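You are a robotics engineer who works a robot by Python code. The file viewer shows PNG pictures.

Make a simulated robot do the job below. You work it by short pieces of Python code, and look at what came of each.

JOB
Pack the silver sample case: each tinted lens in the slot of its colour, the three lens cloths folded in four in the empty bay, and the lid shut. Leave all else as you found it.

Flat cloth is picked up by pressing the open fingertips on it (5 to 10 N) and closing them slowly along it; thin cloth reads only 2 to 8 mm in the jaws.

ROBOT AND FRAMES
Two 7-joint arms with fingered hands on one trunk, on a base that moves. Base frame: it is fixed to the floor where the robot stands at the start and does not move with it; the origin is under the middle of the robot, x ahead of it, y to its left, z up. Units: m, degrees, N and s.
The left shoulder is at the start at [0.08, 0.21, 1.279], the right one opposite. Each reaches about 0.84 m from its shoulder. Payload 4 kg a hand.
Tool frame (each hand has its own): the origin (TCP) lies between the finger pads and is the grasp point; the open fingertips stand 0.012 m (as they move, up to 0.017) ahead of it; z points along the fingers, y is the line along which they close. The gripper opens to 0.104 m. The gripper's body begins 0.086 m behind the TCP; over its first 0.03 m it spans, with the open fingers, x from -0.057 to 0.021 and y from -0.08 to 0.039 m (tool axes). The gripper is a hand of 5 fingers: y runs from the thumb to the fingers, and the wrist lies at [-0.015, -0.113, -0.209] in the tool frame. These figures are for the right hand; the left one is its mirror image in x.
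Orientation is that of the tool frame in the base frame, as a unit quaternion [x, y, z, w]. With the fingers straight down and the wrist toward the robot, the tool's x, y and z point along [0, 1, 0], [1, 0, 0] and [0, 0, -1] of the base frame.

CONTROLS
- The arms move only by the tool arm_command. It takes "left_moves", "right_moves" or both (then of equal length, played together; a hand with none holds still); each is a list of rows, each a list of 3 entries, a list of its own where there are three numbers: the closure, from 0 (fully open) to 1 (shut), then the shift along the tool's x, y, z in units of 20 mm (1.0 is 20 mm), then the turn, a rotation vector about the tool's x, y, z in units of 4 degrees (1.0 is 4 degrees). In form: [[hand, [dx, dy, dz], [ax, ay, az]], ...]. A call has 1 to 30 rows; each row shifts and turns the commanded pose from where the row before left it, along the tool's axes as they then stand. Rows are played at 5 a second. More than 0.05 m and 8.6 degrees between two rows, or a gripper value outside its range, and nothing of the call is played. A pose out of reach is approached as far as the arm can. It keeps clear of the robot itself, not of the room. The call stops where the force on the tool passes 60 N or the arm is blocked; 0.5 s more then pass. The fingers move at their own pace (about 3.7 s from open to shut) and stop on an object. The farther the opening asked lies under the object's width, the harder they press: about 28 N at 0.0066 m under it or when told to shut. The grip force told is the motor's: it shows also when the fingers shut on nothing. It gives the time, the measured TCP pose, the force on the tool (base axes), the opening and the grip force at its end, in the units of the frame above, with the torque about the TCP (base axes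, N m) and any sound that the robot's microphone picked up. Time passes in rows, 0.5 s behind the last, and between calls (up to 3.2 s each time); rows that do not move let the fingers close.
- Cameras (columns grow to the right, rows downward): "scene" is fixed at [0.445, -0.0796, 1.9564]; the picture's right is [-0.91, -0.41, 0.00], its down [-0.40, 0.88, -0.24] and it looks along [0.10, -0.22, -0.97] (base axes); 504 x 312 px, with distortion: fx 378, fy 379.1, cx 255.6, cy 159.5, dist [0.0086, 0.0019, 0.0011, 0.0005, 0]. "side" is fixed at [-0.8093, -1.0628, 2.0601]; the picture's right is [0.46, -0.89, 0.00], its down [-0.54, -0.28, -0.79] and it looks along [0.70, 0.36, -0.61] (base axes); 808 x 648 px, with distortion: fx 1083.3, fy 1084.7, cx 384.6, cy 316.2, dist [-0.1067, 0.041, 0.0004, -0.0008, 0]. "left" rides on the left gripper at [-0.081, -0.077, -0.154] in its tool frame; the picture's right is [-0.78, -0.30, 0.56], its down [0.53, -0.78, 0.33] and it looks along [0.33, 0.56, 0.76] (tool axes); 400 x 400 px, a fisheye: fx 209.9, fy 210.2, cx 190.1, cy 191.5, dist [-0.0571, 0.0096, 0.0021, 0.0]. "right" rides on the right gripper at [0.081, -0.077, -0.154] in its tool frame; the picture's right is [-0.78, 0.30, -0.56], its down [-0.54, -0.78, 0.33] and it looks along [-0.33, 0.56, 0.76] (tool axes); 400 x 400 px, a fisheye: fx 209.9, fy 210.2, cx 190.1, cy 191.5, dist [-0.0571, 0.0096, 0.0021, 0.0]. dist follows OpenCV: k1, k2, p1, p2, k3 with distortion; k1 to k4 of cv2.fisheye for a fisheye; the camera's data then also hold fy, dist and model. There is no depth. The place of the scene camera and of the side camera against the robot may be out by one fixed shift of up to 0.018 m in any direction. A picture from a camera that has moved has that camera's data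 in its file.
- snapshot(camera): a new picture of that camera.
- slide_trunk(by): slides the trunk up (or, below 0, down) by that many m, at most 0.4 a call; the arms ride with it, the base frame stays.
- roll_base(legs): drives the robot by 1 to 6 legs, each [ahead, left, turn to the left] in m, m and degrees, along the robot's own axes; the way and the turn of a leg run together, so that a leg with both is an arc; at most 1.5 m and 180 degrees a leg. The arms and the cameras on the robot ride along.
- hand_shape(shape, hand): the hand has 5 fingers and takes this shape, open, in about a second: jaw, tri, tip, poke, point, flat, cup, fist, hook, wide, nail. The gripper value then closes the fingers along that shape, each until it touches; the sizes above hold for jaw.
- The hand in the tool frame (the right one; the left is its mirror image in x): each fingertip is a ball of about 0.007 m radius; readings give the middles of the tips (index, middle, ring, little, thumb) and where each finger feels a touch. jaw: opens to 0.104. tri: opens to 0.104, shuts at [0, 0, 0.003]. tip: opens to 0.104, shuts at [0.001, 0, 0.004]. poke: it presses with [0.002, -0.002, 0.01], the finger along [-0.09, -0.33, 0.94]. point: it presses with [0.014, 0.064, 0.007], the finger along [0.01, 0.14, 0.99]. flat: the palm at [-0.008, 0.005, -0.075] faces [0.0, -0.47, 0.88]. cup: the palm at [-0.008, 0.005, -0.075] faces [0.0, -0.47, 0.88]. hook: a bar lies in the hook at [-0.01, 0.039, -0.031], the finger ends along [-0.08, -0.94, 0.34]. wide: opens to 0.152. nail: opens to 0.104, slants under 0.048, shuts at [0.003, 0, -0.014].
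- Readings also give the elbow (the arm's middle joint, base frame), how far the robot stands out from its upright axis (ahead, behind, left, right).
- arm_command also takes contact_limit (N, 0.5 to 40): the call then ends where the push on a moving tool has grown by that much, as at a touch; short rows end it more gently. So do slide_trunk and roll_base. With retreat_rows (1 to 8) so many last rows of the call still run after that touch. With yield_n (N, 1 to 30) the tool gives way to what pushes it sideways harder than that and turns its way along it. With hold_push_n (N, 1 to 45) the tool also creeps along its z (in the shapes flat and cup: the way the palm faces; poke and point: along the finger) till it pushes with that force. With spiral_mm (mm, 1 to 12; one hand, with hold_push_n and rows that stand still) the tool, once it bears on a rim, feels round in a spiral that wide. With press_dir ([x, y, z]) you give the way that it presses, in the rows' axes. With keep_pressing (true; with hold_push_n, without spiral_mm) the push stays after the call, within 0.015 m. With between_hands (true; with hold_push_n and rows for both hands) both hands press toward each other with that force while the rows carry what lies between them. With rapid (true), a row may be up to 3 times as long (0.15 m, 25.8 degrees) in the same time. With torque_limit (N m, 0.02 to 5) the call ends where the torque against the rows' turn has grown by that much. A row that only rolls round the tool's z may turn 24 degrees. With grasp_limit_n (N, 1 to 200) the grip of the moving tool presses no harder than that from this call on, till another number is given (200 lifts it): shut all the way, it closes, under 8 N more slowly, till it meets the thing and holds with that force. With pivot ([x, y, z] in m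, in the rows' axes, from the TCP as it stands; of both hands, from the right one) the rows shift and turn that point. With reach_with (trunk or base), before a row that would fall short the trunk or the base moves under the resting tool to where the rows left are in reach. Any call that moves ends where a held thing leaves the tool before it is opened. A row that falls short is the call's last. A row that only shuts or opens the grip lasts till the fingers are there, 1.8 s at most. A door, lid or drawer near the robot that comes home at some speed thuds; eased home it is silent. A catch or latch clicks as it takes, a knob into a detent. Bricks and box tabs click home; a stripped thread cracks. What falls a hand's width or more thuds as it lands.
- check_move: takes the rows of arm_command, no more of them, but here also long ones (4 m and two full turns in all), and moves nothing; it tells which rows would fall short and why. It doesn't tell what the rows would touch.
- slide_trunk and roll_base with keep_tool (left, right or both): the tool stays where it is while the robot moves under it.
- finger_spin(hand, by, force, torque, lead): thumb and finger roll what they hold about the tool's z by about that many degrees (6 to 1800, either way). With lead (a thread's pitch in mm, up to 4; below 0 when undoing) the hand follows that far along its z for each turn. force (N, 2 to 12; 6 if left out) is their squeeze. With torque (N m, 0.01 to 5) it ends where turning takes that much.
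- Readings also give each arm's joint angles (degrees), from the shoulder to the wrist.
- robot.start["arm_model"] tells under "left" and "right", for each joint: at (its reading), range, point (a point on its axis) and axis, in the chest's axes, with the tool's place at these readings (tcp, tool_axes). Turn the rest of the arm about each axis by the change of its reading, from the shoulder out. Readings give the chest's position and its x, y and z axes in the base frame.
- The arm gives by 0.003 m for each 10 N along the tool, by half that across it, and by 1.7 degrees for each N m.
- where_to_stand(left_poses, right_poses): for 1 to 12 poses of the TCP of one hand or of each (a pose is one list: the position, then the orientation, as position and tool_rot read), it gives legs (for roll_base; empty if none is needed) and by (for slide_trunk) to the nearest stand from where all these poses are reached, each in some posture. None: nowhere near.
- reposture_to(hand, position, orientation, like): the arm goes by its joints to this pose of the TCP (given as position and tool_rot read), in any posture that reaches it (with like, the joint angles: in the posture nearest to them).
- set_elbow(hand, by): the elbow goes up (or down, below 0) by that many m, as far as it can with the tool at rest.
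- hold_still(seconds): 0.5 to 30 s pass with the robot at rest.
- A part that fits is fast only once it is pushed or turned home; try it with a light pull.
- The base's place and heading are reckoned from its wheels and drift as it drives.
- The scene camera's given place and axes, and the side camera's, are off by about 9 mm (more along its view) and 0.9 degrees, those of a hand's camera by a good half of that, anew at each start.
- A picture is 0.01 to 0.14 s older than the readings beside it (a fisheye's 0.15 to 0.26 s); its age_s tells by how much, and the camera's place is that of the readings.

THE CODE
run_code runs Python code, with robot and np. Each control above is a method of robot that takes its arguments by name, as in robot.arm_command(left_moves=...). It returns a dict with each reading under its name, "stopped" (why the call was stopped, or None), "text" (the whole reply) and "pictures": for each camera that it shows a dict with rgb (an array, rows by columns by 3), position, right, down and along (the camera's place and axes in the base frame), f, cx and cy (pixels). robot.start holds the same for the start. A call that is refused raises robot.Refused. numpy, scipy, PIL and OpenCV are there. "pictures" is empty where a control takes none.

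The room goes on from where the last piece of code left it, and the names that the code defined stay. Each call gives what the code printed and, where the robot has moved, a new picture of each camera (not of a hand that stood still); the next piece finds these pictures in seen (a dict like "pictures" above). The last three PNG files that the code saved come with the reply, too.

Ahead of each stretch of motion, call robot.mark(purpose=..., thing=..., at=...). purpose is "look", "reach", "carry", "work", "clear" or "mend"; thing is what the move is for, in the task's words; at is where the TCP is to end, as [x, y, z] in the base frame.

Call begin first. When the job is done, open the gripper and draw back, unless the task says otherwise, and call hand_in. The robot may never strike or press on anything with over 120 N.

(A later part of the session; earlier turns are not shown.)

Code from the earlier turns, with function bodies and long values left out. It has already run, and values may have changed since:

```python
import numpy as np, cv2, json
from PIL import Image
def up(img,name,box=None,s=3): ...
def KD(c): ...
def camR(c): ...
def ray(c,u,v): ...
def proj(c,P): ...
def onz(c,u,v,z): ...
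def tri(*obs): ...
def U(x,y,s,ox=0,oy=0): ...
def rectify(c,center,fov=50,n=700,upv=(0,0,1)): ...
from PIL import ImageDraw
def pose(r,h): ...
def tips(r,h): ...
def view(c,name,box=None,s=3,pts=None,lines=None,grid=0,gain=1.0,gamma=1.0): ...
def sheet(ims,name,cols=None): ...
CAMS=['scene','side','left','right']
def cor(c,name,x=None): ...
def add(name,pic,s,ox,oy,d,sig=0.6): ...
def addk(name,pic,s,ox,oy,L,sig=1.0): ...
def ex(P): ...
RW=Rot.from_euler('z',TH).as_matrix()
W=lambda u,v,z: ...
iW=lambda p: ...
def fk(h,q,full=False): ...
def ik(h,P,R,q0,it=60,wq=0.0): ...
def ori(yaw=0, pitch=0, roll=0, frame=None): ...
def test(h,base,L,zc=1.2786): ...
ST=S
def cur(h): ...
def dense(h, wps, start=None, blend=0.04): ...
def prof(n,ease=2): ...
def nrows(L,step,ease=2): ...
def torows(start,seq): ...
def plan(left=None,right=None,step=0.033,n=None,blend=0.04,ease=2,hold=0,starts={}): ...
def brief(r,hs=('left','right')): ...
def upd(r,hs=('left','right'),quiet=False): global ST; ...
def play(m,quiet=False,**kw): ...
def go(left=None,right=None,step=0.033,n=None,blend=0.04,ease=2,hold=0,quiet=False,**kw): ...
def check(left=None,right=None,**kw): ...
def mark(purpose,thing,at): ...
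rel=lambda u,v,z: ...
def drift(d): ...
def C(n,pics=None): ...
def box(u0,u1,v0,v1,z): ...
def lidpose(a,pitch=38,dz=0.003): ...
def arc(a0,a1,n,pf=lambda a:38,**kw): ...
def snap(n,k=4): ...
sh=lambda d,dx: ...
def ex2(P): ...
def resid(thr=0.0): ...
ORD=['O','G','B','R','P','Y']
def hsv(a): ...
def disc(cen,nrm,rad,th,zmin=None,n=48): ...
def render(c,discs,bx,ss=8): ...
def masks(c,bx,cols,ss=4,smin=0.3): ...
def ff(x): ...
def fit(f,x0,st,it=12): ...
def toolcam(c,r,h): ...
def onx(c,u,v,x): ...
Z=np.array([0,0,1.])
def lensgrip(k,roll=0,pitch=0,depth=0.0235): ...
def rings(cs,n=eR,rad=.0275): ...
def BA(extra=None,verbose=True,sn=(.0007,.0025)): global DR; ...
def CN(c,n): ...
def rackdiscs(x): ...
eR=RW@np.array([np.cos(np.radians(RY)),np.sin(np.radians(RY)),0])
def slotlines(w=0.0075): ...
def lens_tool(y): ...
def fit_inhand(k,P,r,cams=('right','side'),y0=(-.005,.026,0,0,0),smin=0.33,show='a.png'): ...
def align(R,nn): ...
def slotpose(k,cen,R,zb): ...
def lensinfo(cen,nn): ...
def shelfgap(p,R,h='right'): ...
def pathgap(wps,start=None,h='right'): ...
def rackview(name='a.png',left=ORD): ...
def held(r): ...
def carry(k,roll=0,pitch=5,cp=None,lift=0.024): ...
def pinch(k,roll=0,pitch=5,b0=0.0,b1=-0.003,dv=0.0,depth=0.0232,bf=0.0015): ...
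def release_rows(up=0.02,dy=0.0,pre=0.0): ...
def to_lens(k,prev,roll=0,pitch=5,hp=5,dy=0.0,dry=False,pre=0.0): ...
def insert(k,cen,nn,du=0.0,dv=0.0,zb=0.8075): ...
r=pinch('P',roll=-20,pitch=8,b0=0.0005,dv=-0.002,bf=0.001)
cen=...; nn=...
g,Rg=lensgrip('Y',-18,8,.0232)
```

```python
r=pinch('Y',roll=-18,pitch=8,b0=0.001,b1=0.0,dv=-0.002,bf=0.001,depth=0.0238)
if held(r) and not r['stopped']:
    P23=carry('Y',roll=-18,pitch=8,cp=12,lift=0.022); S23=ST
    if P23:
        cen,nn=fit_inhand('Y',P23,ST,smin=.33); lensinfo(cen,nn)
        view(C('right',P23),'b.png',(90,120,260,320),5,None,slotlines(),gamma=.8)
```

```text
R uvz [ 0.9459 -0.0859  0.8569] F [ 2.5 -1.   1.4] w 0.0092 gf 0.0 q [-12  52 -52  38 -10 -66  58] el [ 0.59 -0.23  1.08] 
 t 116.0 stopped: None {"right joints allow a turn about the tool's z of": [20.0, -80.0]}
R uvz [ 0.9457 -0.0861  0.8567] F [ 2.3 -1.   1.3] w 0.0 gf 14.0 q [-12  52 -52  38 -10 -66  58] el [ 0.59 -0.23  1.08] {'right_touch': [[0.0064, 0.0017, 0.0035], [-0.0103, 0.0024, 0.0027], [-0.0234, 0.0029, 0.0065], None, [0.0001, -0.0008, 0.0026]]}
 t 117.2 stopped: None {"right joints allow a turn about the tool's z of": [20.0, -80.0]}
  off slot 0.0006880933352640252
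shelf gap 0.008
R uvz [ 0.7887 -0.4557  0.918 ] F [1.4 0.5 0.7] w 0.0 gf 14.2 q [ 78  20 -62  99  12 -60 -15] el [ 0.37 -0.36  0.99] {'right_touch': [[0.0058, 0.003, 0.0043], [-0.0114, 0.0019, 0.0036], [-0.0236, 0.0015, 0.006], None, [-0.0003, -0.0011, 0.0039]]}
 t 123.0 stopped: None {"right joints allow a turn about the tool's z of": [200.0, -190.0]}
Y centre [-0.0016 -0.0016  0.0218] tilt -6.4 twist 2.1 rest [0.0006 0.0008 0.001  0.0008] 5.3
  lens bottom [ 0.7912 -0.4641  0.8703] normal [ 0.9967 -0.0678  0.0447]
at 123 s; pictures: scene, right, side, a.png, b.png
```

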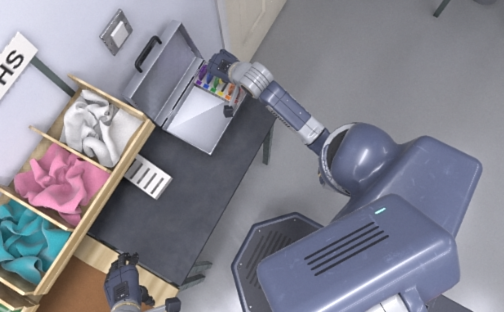

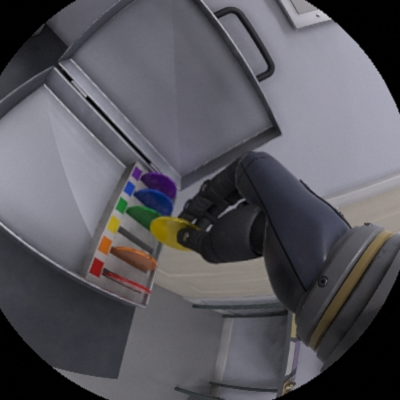

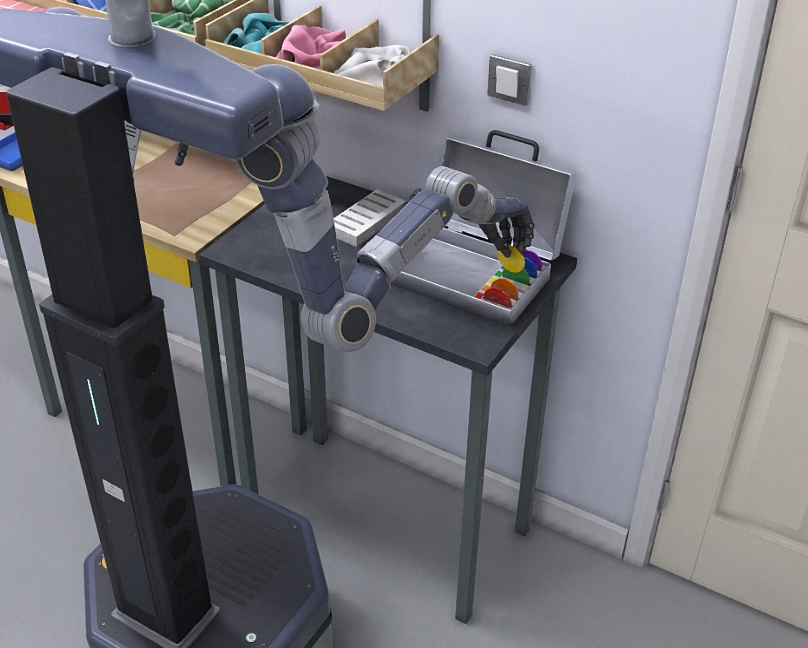

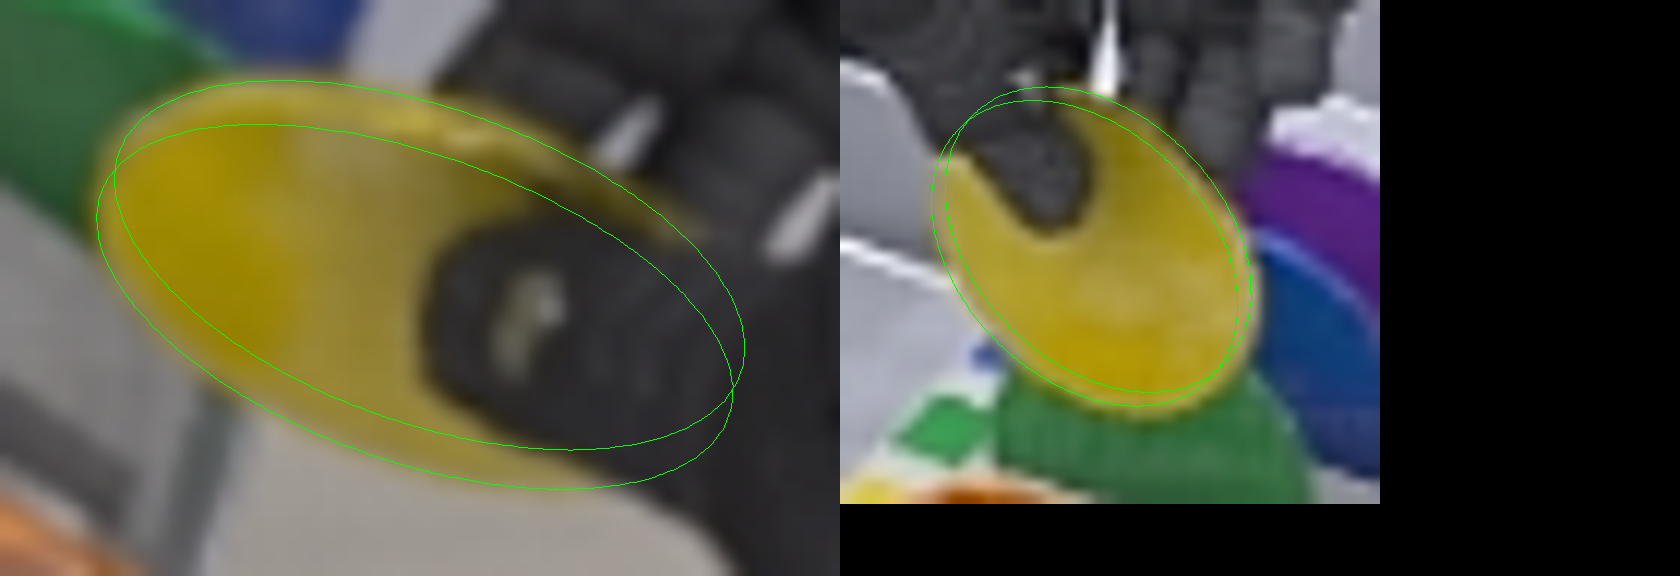

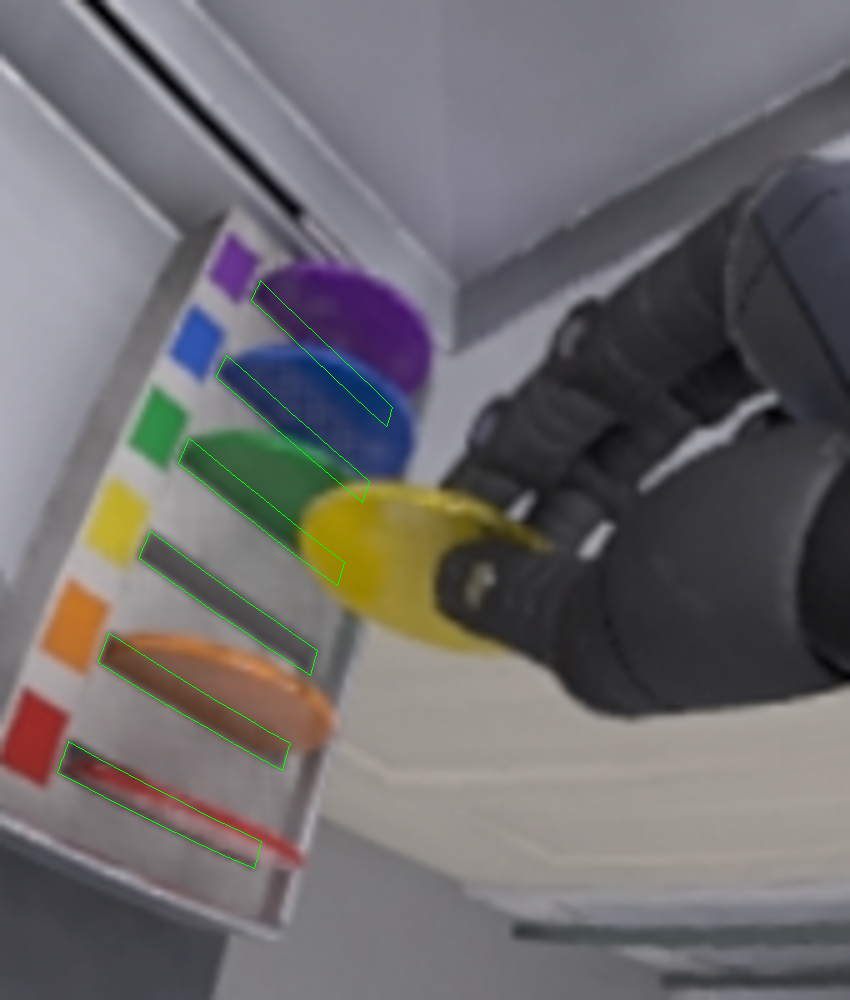

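```python
P24=insert('Y',cen,nn,zb=0.8085)
```

```text
R uvz [ 0.7912 -0.4591  0.8572] F [0.6 2.3 2. ] w 0.0 gf 14.1 q [ 79  19 -63  89  15 -52 -23] el [ 0.37 -0.35  0.99] {'right_touch': [[0.0062, 0.0034, 0.0037], [-0.0111, 0.0024, 0.0031], [-0.024, -0.0001, 0.0064], None, [0.0, -0.0006, 0.0038]]}
 t 125.9 stopped: None {"right joints allow a turn about the tool's z of": [180.0, -180.0]}
  lens bottom [ 0.7922 -0.4673  0.8094] normal [ 1.     -0.0027  0.0012]
at 126 s; pictures: scene, right, side, c.png
```

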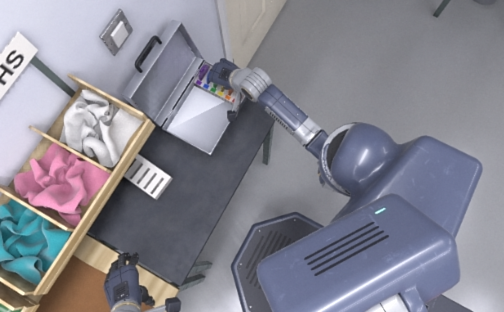

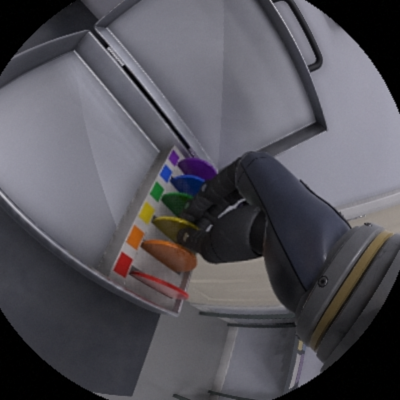

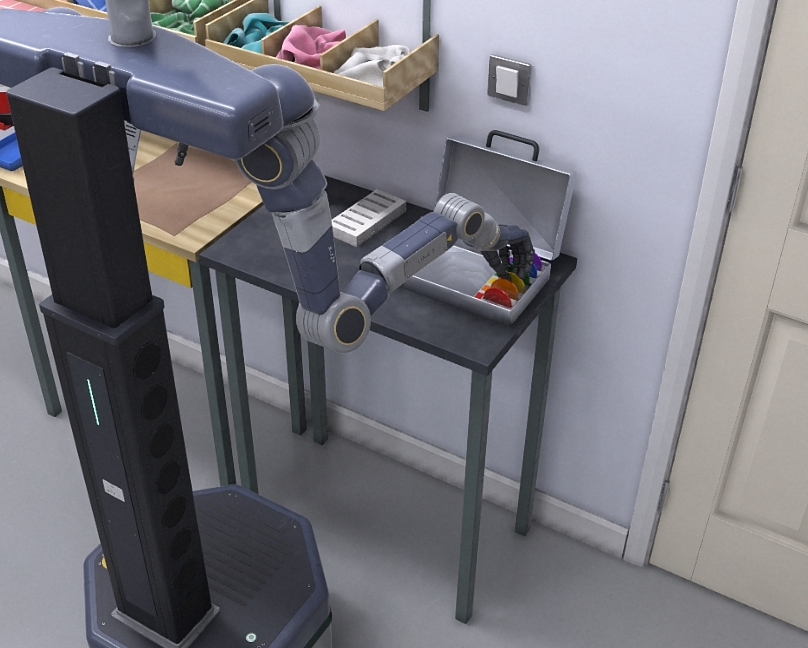

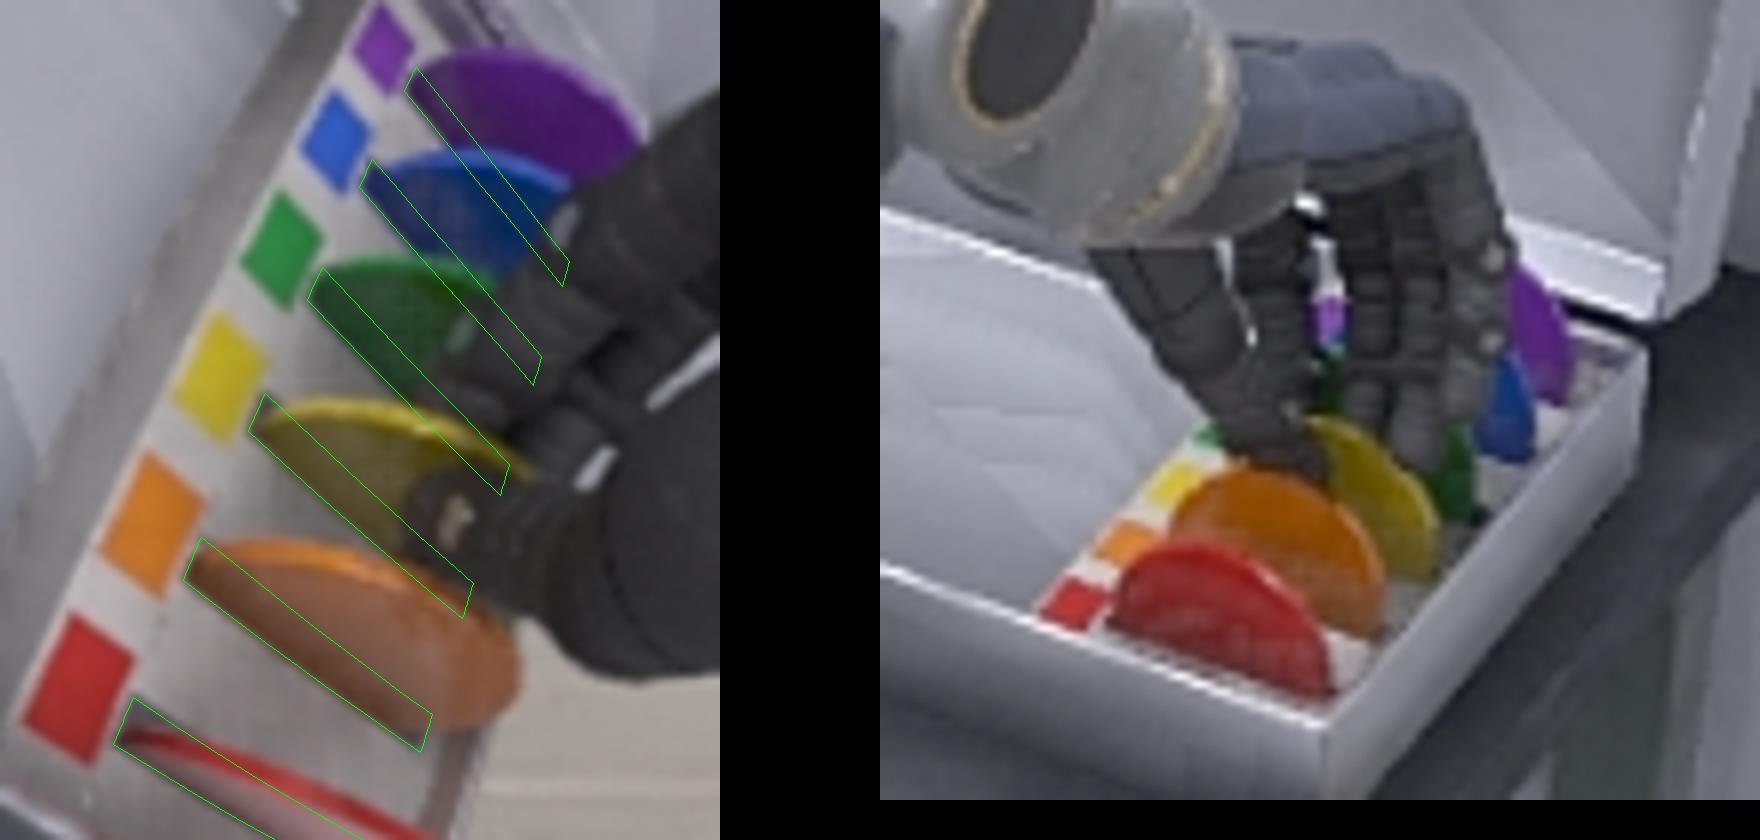

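```python
check(right=[(W(.79,-.45,.92),ori(0,8,-18)),(W(.72,-.33,1.1),ori(0,15)),(W(.80,-.22,1.28),ori(0,15))])
for zc in (1.279,1.38,1.45):
    print(zc); test('right',(.289,-.05),[('view',(.80,-.22,1.28),(0,15,0)),('bin',(.85,-.11,1.15),(0,0,0)),('out',(.75,-.11,1.32),(0,20,0)),('hang',(.68,-.05,1.22),(0,20,0)),('hang2',(.63,-.15,1.10),(0,0,0)),('tab',(.62,-.15,.81),(0,0,0)),('tab',(.85,.05,.81),(0,0,0)),('bay',(.87,-.33,.82),(0,0,0))],zc)
Ps={n:snap(n,8) for n in ['scene','side']}
def ortho(c,u0,u1,v0,v1,z,res=0.0005):
    # picture top = far (u1), left = +v
    vs=np.arange(v1,v0,-res); us=np.arange(u1,u0,-res); Vv,Uu=np.meshgrid(vs,us)
    P=np.stack([Uu,Vv,np.full_like(Uu,z)],-1).reshape(-1,3)@RW.T
    q=proj(c,P).reshape(len(us),len(vs),2).astype(np.float32)
    return cv2.remap(c['rgb'],q[...,0],q[...,1],cv2.INTER_CUBIC)
def oview(c,name,u0,u1,v0,v1,z,res=0.0005,grid=0.05,gamma=1.0,pts=None,lines=None):
    a=ortho(c,u0,u1,v0,v1,z,res)
    if gamma!=1: a=(255*(a/255.)**gamma).astype(np.uint8)
    im=Image.fromarray(a); d=ImageDraw.Draw(im)
    T=lambda u,v:((v1-v)/res,(u1-u)/res)
    for u in np.arange(np.ceil(u0/grid)*grid,u1,grid):
        d.text((2,T(u,0)[1]-5),'%.2f'%u,fill=(255,255,0))
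        for v in np.arange(np.ceil(v0/grid)*grid,v1,grid):
            x,y=T(u,v); d.line([(x-3,y),(x+3,y)],fill=(255,255,0)); d.line([(x,y-3),(x,y+3)],fill=(255,255,0))
    for v in np.arange(np.ceil(v0/grid)*grid,v1,grid): d.text((T(0,v)[0]-12,2),'%.2f'%v,fill=(255,255,0))
    for p in (pts if pts is not None else []):
        x,y=T(p[0],p[1]); d.ellipse([x-4,y-4,x+4,y+4],outline=(255,0,0))
    for L in (lines or []): d.line([T(p[0],p[1]) for p in L],fill=(0,255,0))
    if name: im.save(name)
    return im
oview(C('scene',Ps),'a.png',.77,1.02,-.21,.25,1.15,res=0.0003,gamma=1.2)
view(C('side',Ps),'b.png',(215,0,445,115),8,gamma=1.3)
```

```text
18 rows: every row is in reach
right fingertips at the last pose, as now bent (base frame): [[0.789, -0.278, 1.277], [0.787, -0.295, 1.277], [0.779, -0.311, 1.28], [0.778, -0.325, 1.292], [0.775, -0.283, 1.275]]
1.279
view [ 49. 100. -57. 108.  65. -91.  56.] 0.0 0.0 elbow [ 0.5504 -0.4925  1.3233]
bin [ 24.  94. -78.  89.  61. -86.  63.] 0.0 0.0 elbow [ 0.6315 -0.3998  1.2969]
out [  30.  114.  -58.  109.   66. -102.   75.] 0.0 0.0 elbow [ 0.5998 -0.4117  1.3916]
hang [  12.  114.  -77.  122.   63. -107.  105.] 0.0 0.0 elbow [ 0.6316 -0.3355  1.399 ]
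hang2 [ 38. 101. -84. 138.  66. -92. 100.] 0.0 0.0 elbow [ 0.5861 -0.4564  1.3354]
tab [  54.   48. -139.  110.   -7.  -74.   97.] 0.0 0.0 elbow [ 0.4937 -0.4564  1.0921]
tab [-14.  51. -70.  45.  13. -59.  73.] 0.0 0.0 elbow [ 0.5932 -0.2208  1.0855]
bay [ 53.  42. -77.  69.  30. -47.  18.] 0.0 0.0 elbow [ 0.4682 -0.4272  1.0522]
1.38
view [ 48.  80. -66. 117.  46. -89.  56.] 0.0 0.0 elbow [ 0.5481 -0.4912  1.3222]
bin [ 25.  78. -82.  91.  45. -81.  64.] 0.0 0.0 elbow [ 0.6237 -0.4002  1.3152]
out [ 30. 104. -73. 120.  54. -97.  86.] 0.0 0.0 elbow [ 0.6096 -0.4219  1.4489]
hang [   7.  102.  -97.  126.   46. -105.  117.] 0.0 0.0 elbow [ 0.6542 -0.3146  1.4478]
hang2 [  38.   81. -110.  135.   33.  -91.  103.] 0.0 0.0 elbow [ 0.5907 -0.4548  1.3394]
tab [  56.   38. -143.   89.  -17.  -60.  102.] 0.0 0.0 elbow [ 0.4671 -0.4303  1.155 ]
tab [-33.  50. -65.  10.  13. -35.  77.] 0.0 0.0 elbow [ 0.5661 -0.1511  1.183 ]
bay [ 45.  39. -79.  48.  32. -28.  18.] 0.0 0.0 elbow [ 0.4856 -0.4038  1.1456]
1.45
view [ 45.  54. -64. 119.  24. -91.  41.] 0.0 0.0 elbow [ 0.5198 -0.4394  1.2654]
bin [ 23.  55. -71.  88.  24. -82.  53.] 0.0 0.0 elbow [ 0.5834 -0.3693  1.274 ]
out [  28.   86.  -81.  124.   34. -100.   84.] 0.0 0.0 elbow [ 0.6209 -0.417   1.4255]
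hang [   8.   80. -104.  124.   22. -109.  111.] 0.0 0.0 elbow [ 0.6574 -0.3208  1.4064]
hang2 [  47.   61. -122.  128.   11.  -88.   93.] 0.0 0.0 elbow [ 0.5386 -0.4648  1.3152]
tab [  57.   29. -142.   72.  -26.  -50.  105.] 0.0 0.0 elbow [ 0.4434 -0.3996  1.1963]
tab [-49.  53. -56.   4.  13. -18.  79.] 0.217 23.8 elbow [ 0.53   -0.0942  1.2591]
bay [ 29.  40. -78.  23.  53. -12.   5.] 0.0 0.0 elbow [ 0.5236 -0.3669  1.2181]
at 126 s; pictures: scene, side, a.png, b.png
```

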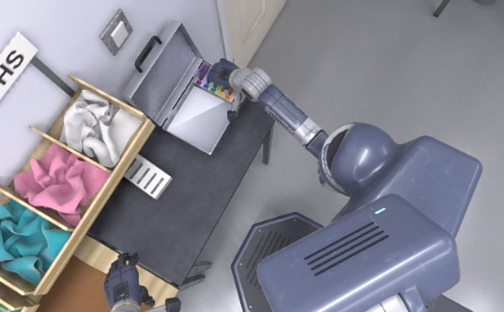

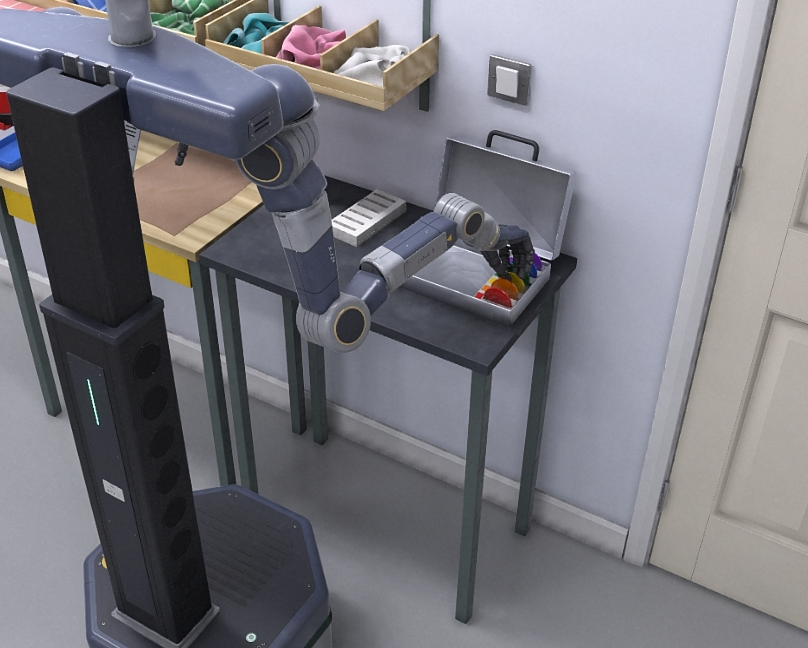

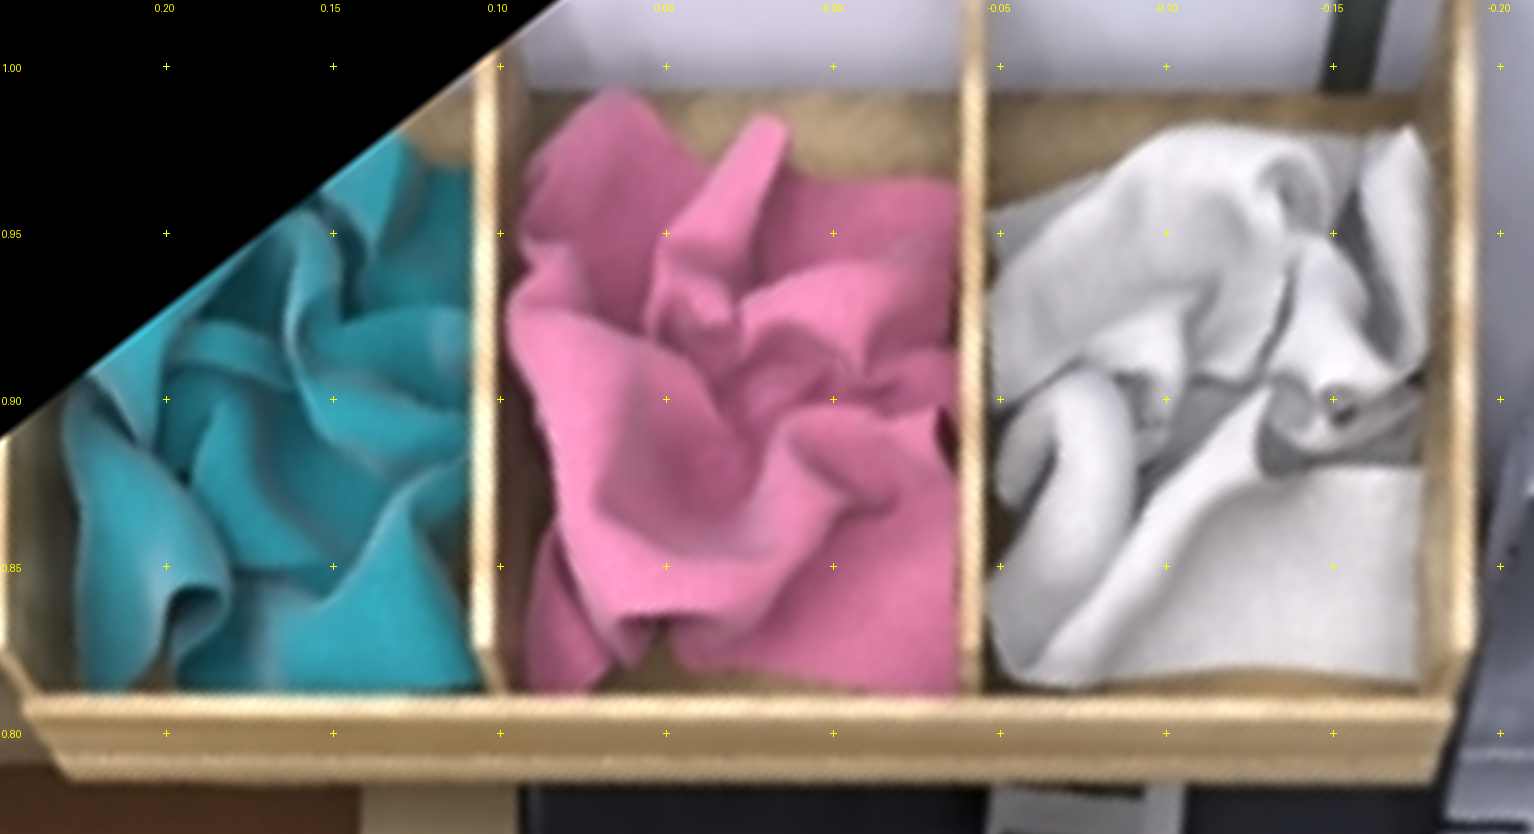

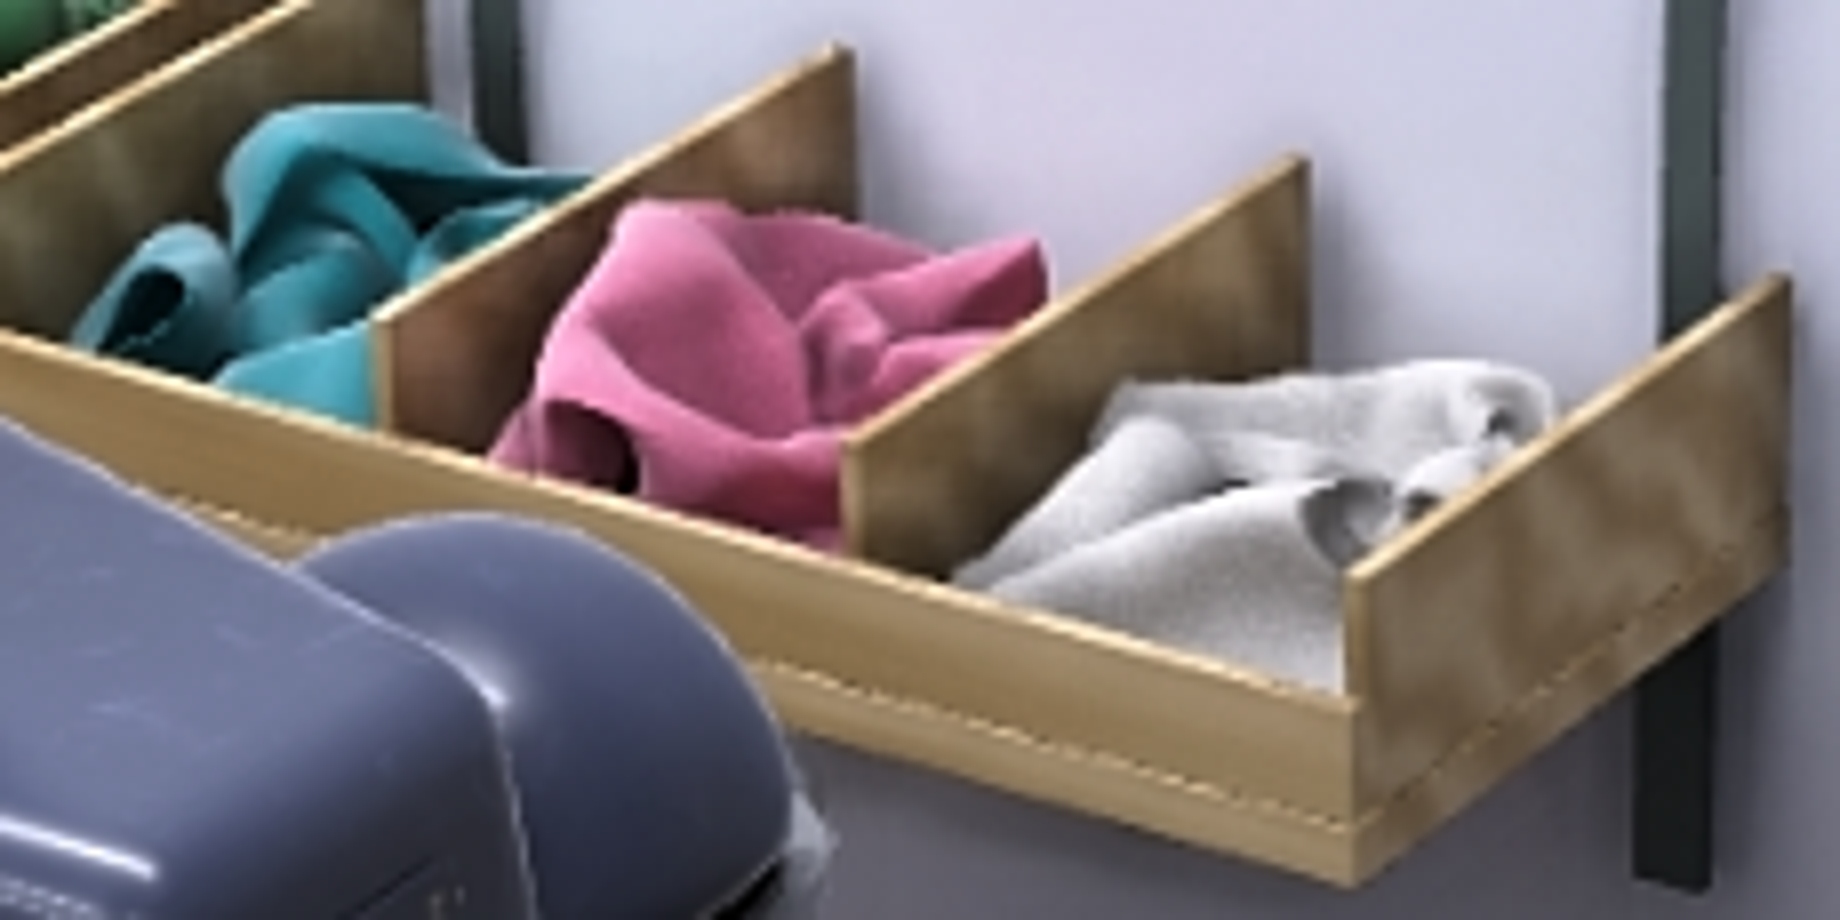

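```python
SCc,SDc=C('scene',Ps),C('side',Ps)
def opx(c,u,v,z): return proj(c,W(u,v,z))[0]
def o2uv(x,y,u1,v1,res): return u1-y*res,v1-x*res
for n,a,b in [('ridge top',(1262,395),(1305,487)),('loop',(1285,155),(1490,375)),('pink tip',(768,115),(1035,240)),('pink front loop',(640,612),(560,402)),('teal loop',(190,588),(160,265)),('lip right',(1452,708),(1352,705))]:
    p,e=tri((SCc,*opx(SCc,*o2uv(*a,1.02,.25,.0003),1.15)),(SDc,*U(*b,8,215,0))); print(n,iW(p),np.round(e,4))
def onu(c,x,y,u):
    o,d=ray(c,x,y); o2,d2=iW(o),iW(d); return o2+d2*(u-o2[0])/d2[0]
print('floor line',onu(SDc,*U(1352,830,8,215,0),.7965),'bottom',onu(SDc,*U(1352,885,8,215,0),.7965))
Rg=ori(47,0)
check(right=[(W(.79,-.45,.92),ori(0,8,-18)),(W(.72,-.33,1.1),ori(15,10)),(W(.78,-.2,1.26),ori(40,10)),(W(.87,-.115,1.25),ori(47,5)),(W(.87,-.115,1.17),ori(47,5)),(W(.85,-.11,1.3),ori(47,15)),(W(.70,-.08,1.32),ori(30,30,20)),(W(.68,-.05,1.22),ori(0,20,20))])
```

```text
ridge top [ 0.8812 -0.1219  1.1783] [0.0051 0.0051]
loop [ 0.9502 -0.1295  1.1814] [0.0031 0.0031]
pink tip [0.9693 0.0181 1.1742] [0.0002 0.0002]
pink front loop [0.8209 0.0558 1.1794] [0.0017 0.0017]
teal loop [0.827  0.1839 1.1833] [0.0004 0.0004]
lip right [ 0.7984 -0.1815  1.1694] [0.0007 0.0007]
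floor line [ 0.7965 -0.1819  1.1382] bottom [ 0.7965 -0.1819  1.1241]
37 rows: every row is in reach
right fingertips at the last pose, as now bent (base frame): [[0.682, -0.097, 1.22], [0.682, -0.114, 1.215], [0.676, -0.13, 1.211], [0.675, -0.148, 1.218], [0.669, -0.102, 1.215]]
at 126 s; pictures: scene, side
```

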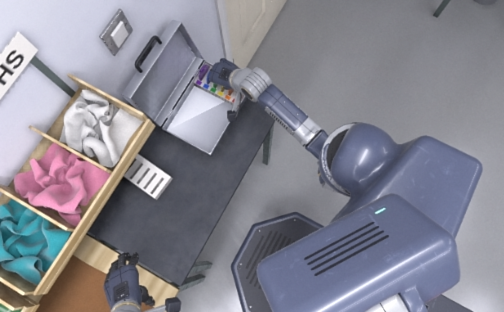

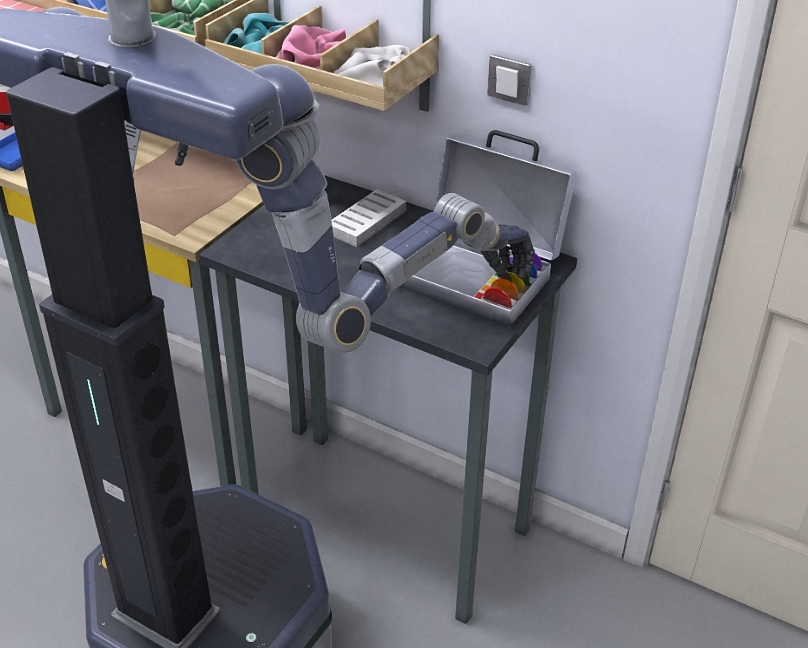

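```python
p,R=cur('right')
seq=[(p+Z*0.001,R,0.91),(p+Z*0.002,R,0.91),(p+Z*0.005,R,0.91),(p+Z*0.011,R,0.89)]
mark('clear','yellow lens',p+Z*0.05)
play({'right_moves':torows((p,R),seq)},quiet=True)
Rg=ori(47,5)
mark('reach','white lens cloth',W(.868,-.11,1.155))
r=go(right=[(W(.785,-.455,.925),R,0.88),(W(.73,-.34,1.1),ori(15,10),0.75),(W(.78,-.21,1.26),ori(40,10),0.62),(W(.862,-.112,1.235),Rg,0.62)],step=0.036,blend=0.06,hold=1)
P25={n:snap(n) for n in CAMS}; S25=ST
view(C('right',P25),'a.png',(40,90,300,350),5,gamma=1.1)
view(C('side',P25),'b.png',(440,220,570,330),8)
```

```text
R uvz [ 0.8616 -0.1121  1.2343] F [2.5 0.2 1.8] w 0.0377 gf 0.0 q [ 22  83 -44  77  70 -90  -2] el [ 0.64 -0.38  1.23] 
 t 132.7 stopped: None {"right joints allow a turn about the tool's z of": [110.0, -70.0]}
at 133 s; pictures: scene, right, side, a.png, b.png
```

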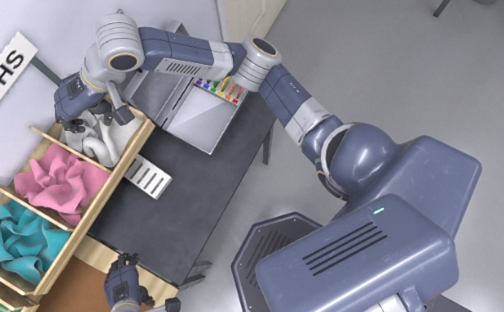

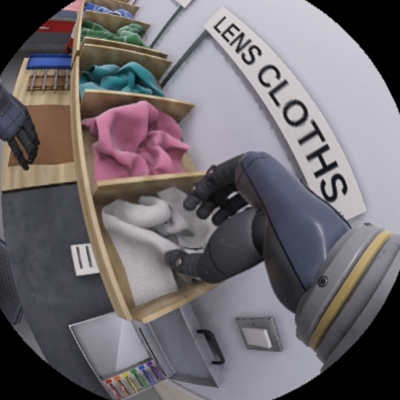

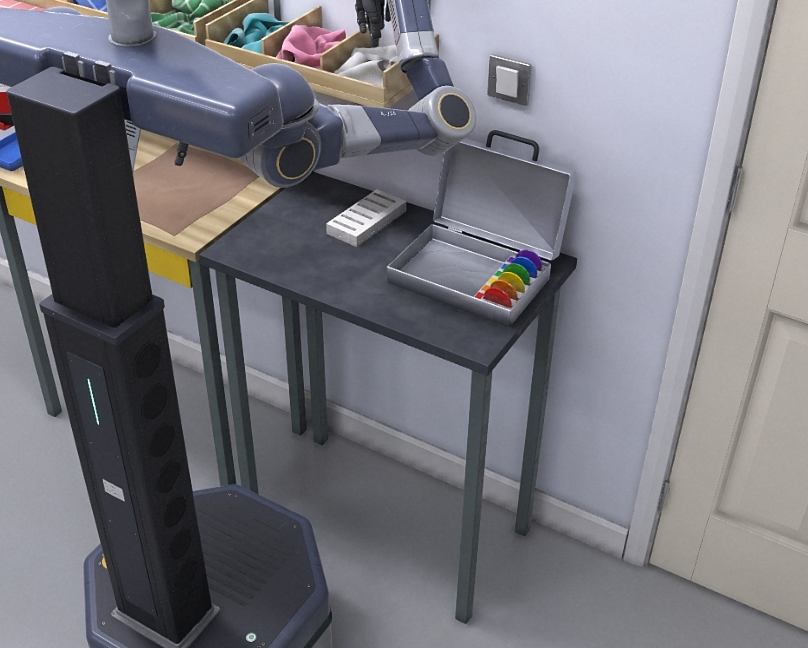

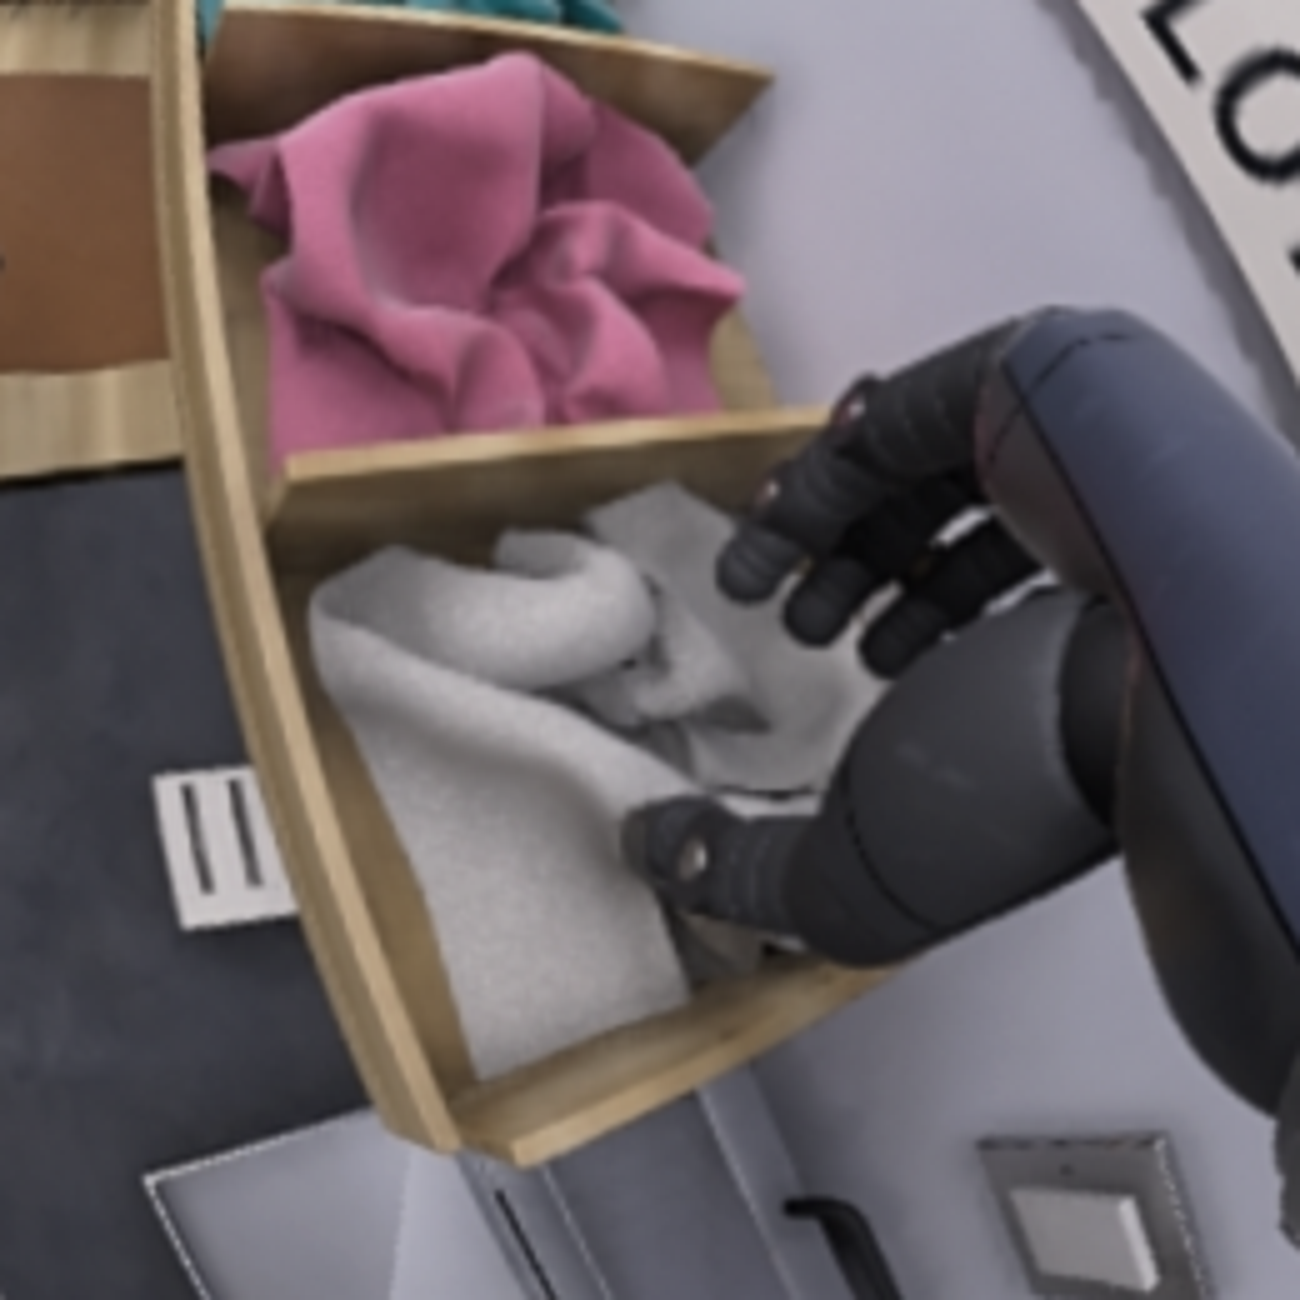

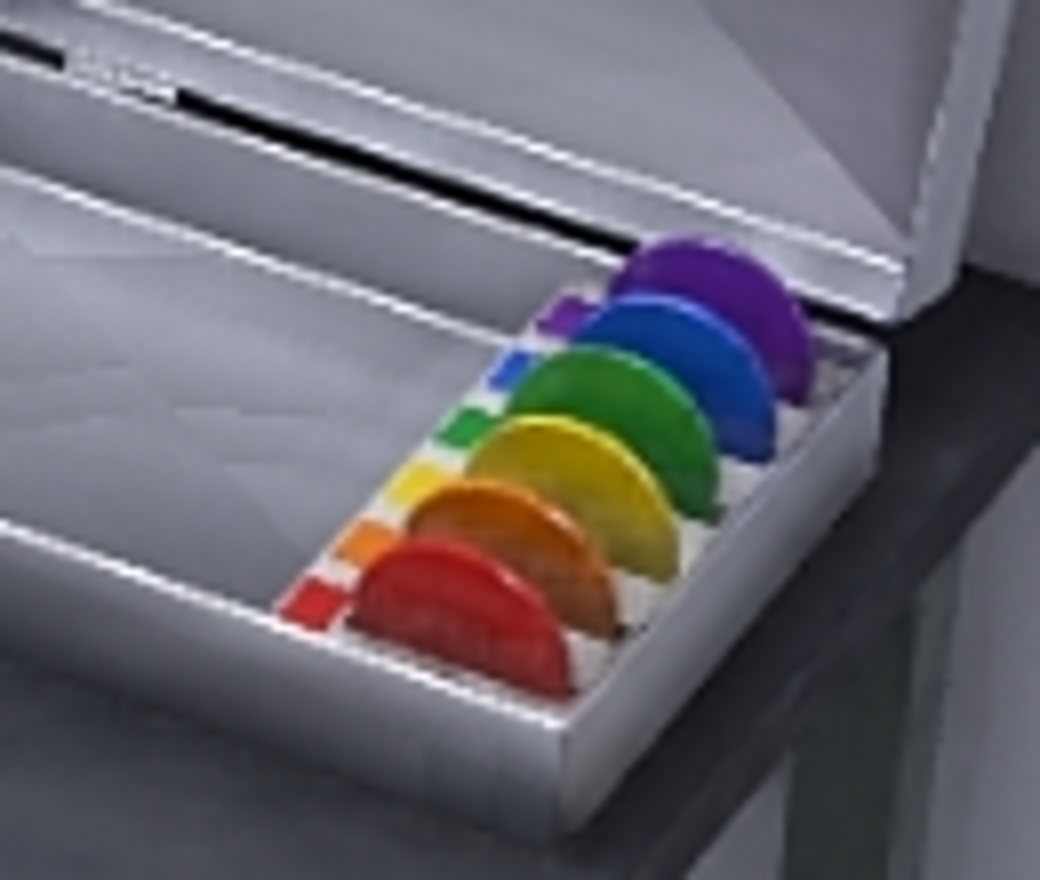

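```python
Rg=ori(47,3); g=W(.869,-.114,1.157)
r=go(right=[(g+Z*0.035,Rg,0.7)],step=0.02,ease=1,quiet=True)
r=go(right=[(g,Rg,0.7)],step=0.008,ease=1,contact_limit=7)
r=play({'right_moves':[[1.0,[0,0,0],[0,0,0]]]*2},grasp_limit_n=25)
print(r['right_fingertips'])
P26={n:snap(n,2) for n in ['right']}
view(C('right',P26),'a.png',(40,90,300,350),4,gamma=1.0)
```

```text
R uvz [ 0.8693 -0.1138  1.1574] F [-0.2  0.7  3.9] w 0.032 gf 0.1 q [ 24  74 -50  80  66 -84  -5] el [ 0.62 -0.39  1.19] 
 t 135.8 stopped: None {"right joints allow a turn about the tool's z of": [150.0, -80.0]}
R uvz [ 0.8694 -0.1139  1.1573] F [-0.2  0.7  3.7] w 0.0 gf 25.2 q [ 24  74 -50  80  66 -84  -5] el [ 0.62 -0.39  1.19] 
 t 138.4 stopped: None {'left_mean force': [-1.27, -3.82, -1.64], 'right_mean force': [-0.06, 0.65, 3.69], "right joints allow a turn about the tool's z of": [150.0, -80.0]}
[[0.0066, 0.002, 0.0039], [-0.0103, 0.002, 0.0045], [-0.027, -0.0011, 0.0006], [-0.0425, 0.0007, -0.0123], [-0.0003, -0.0065, 0.0033]]
at 139 s; pictures: scene, right, side, a.png
```

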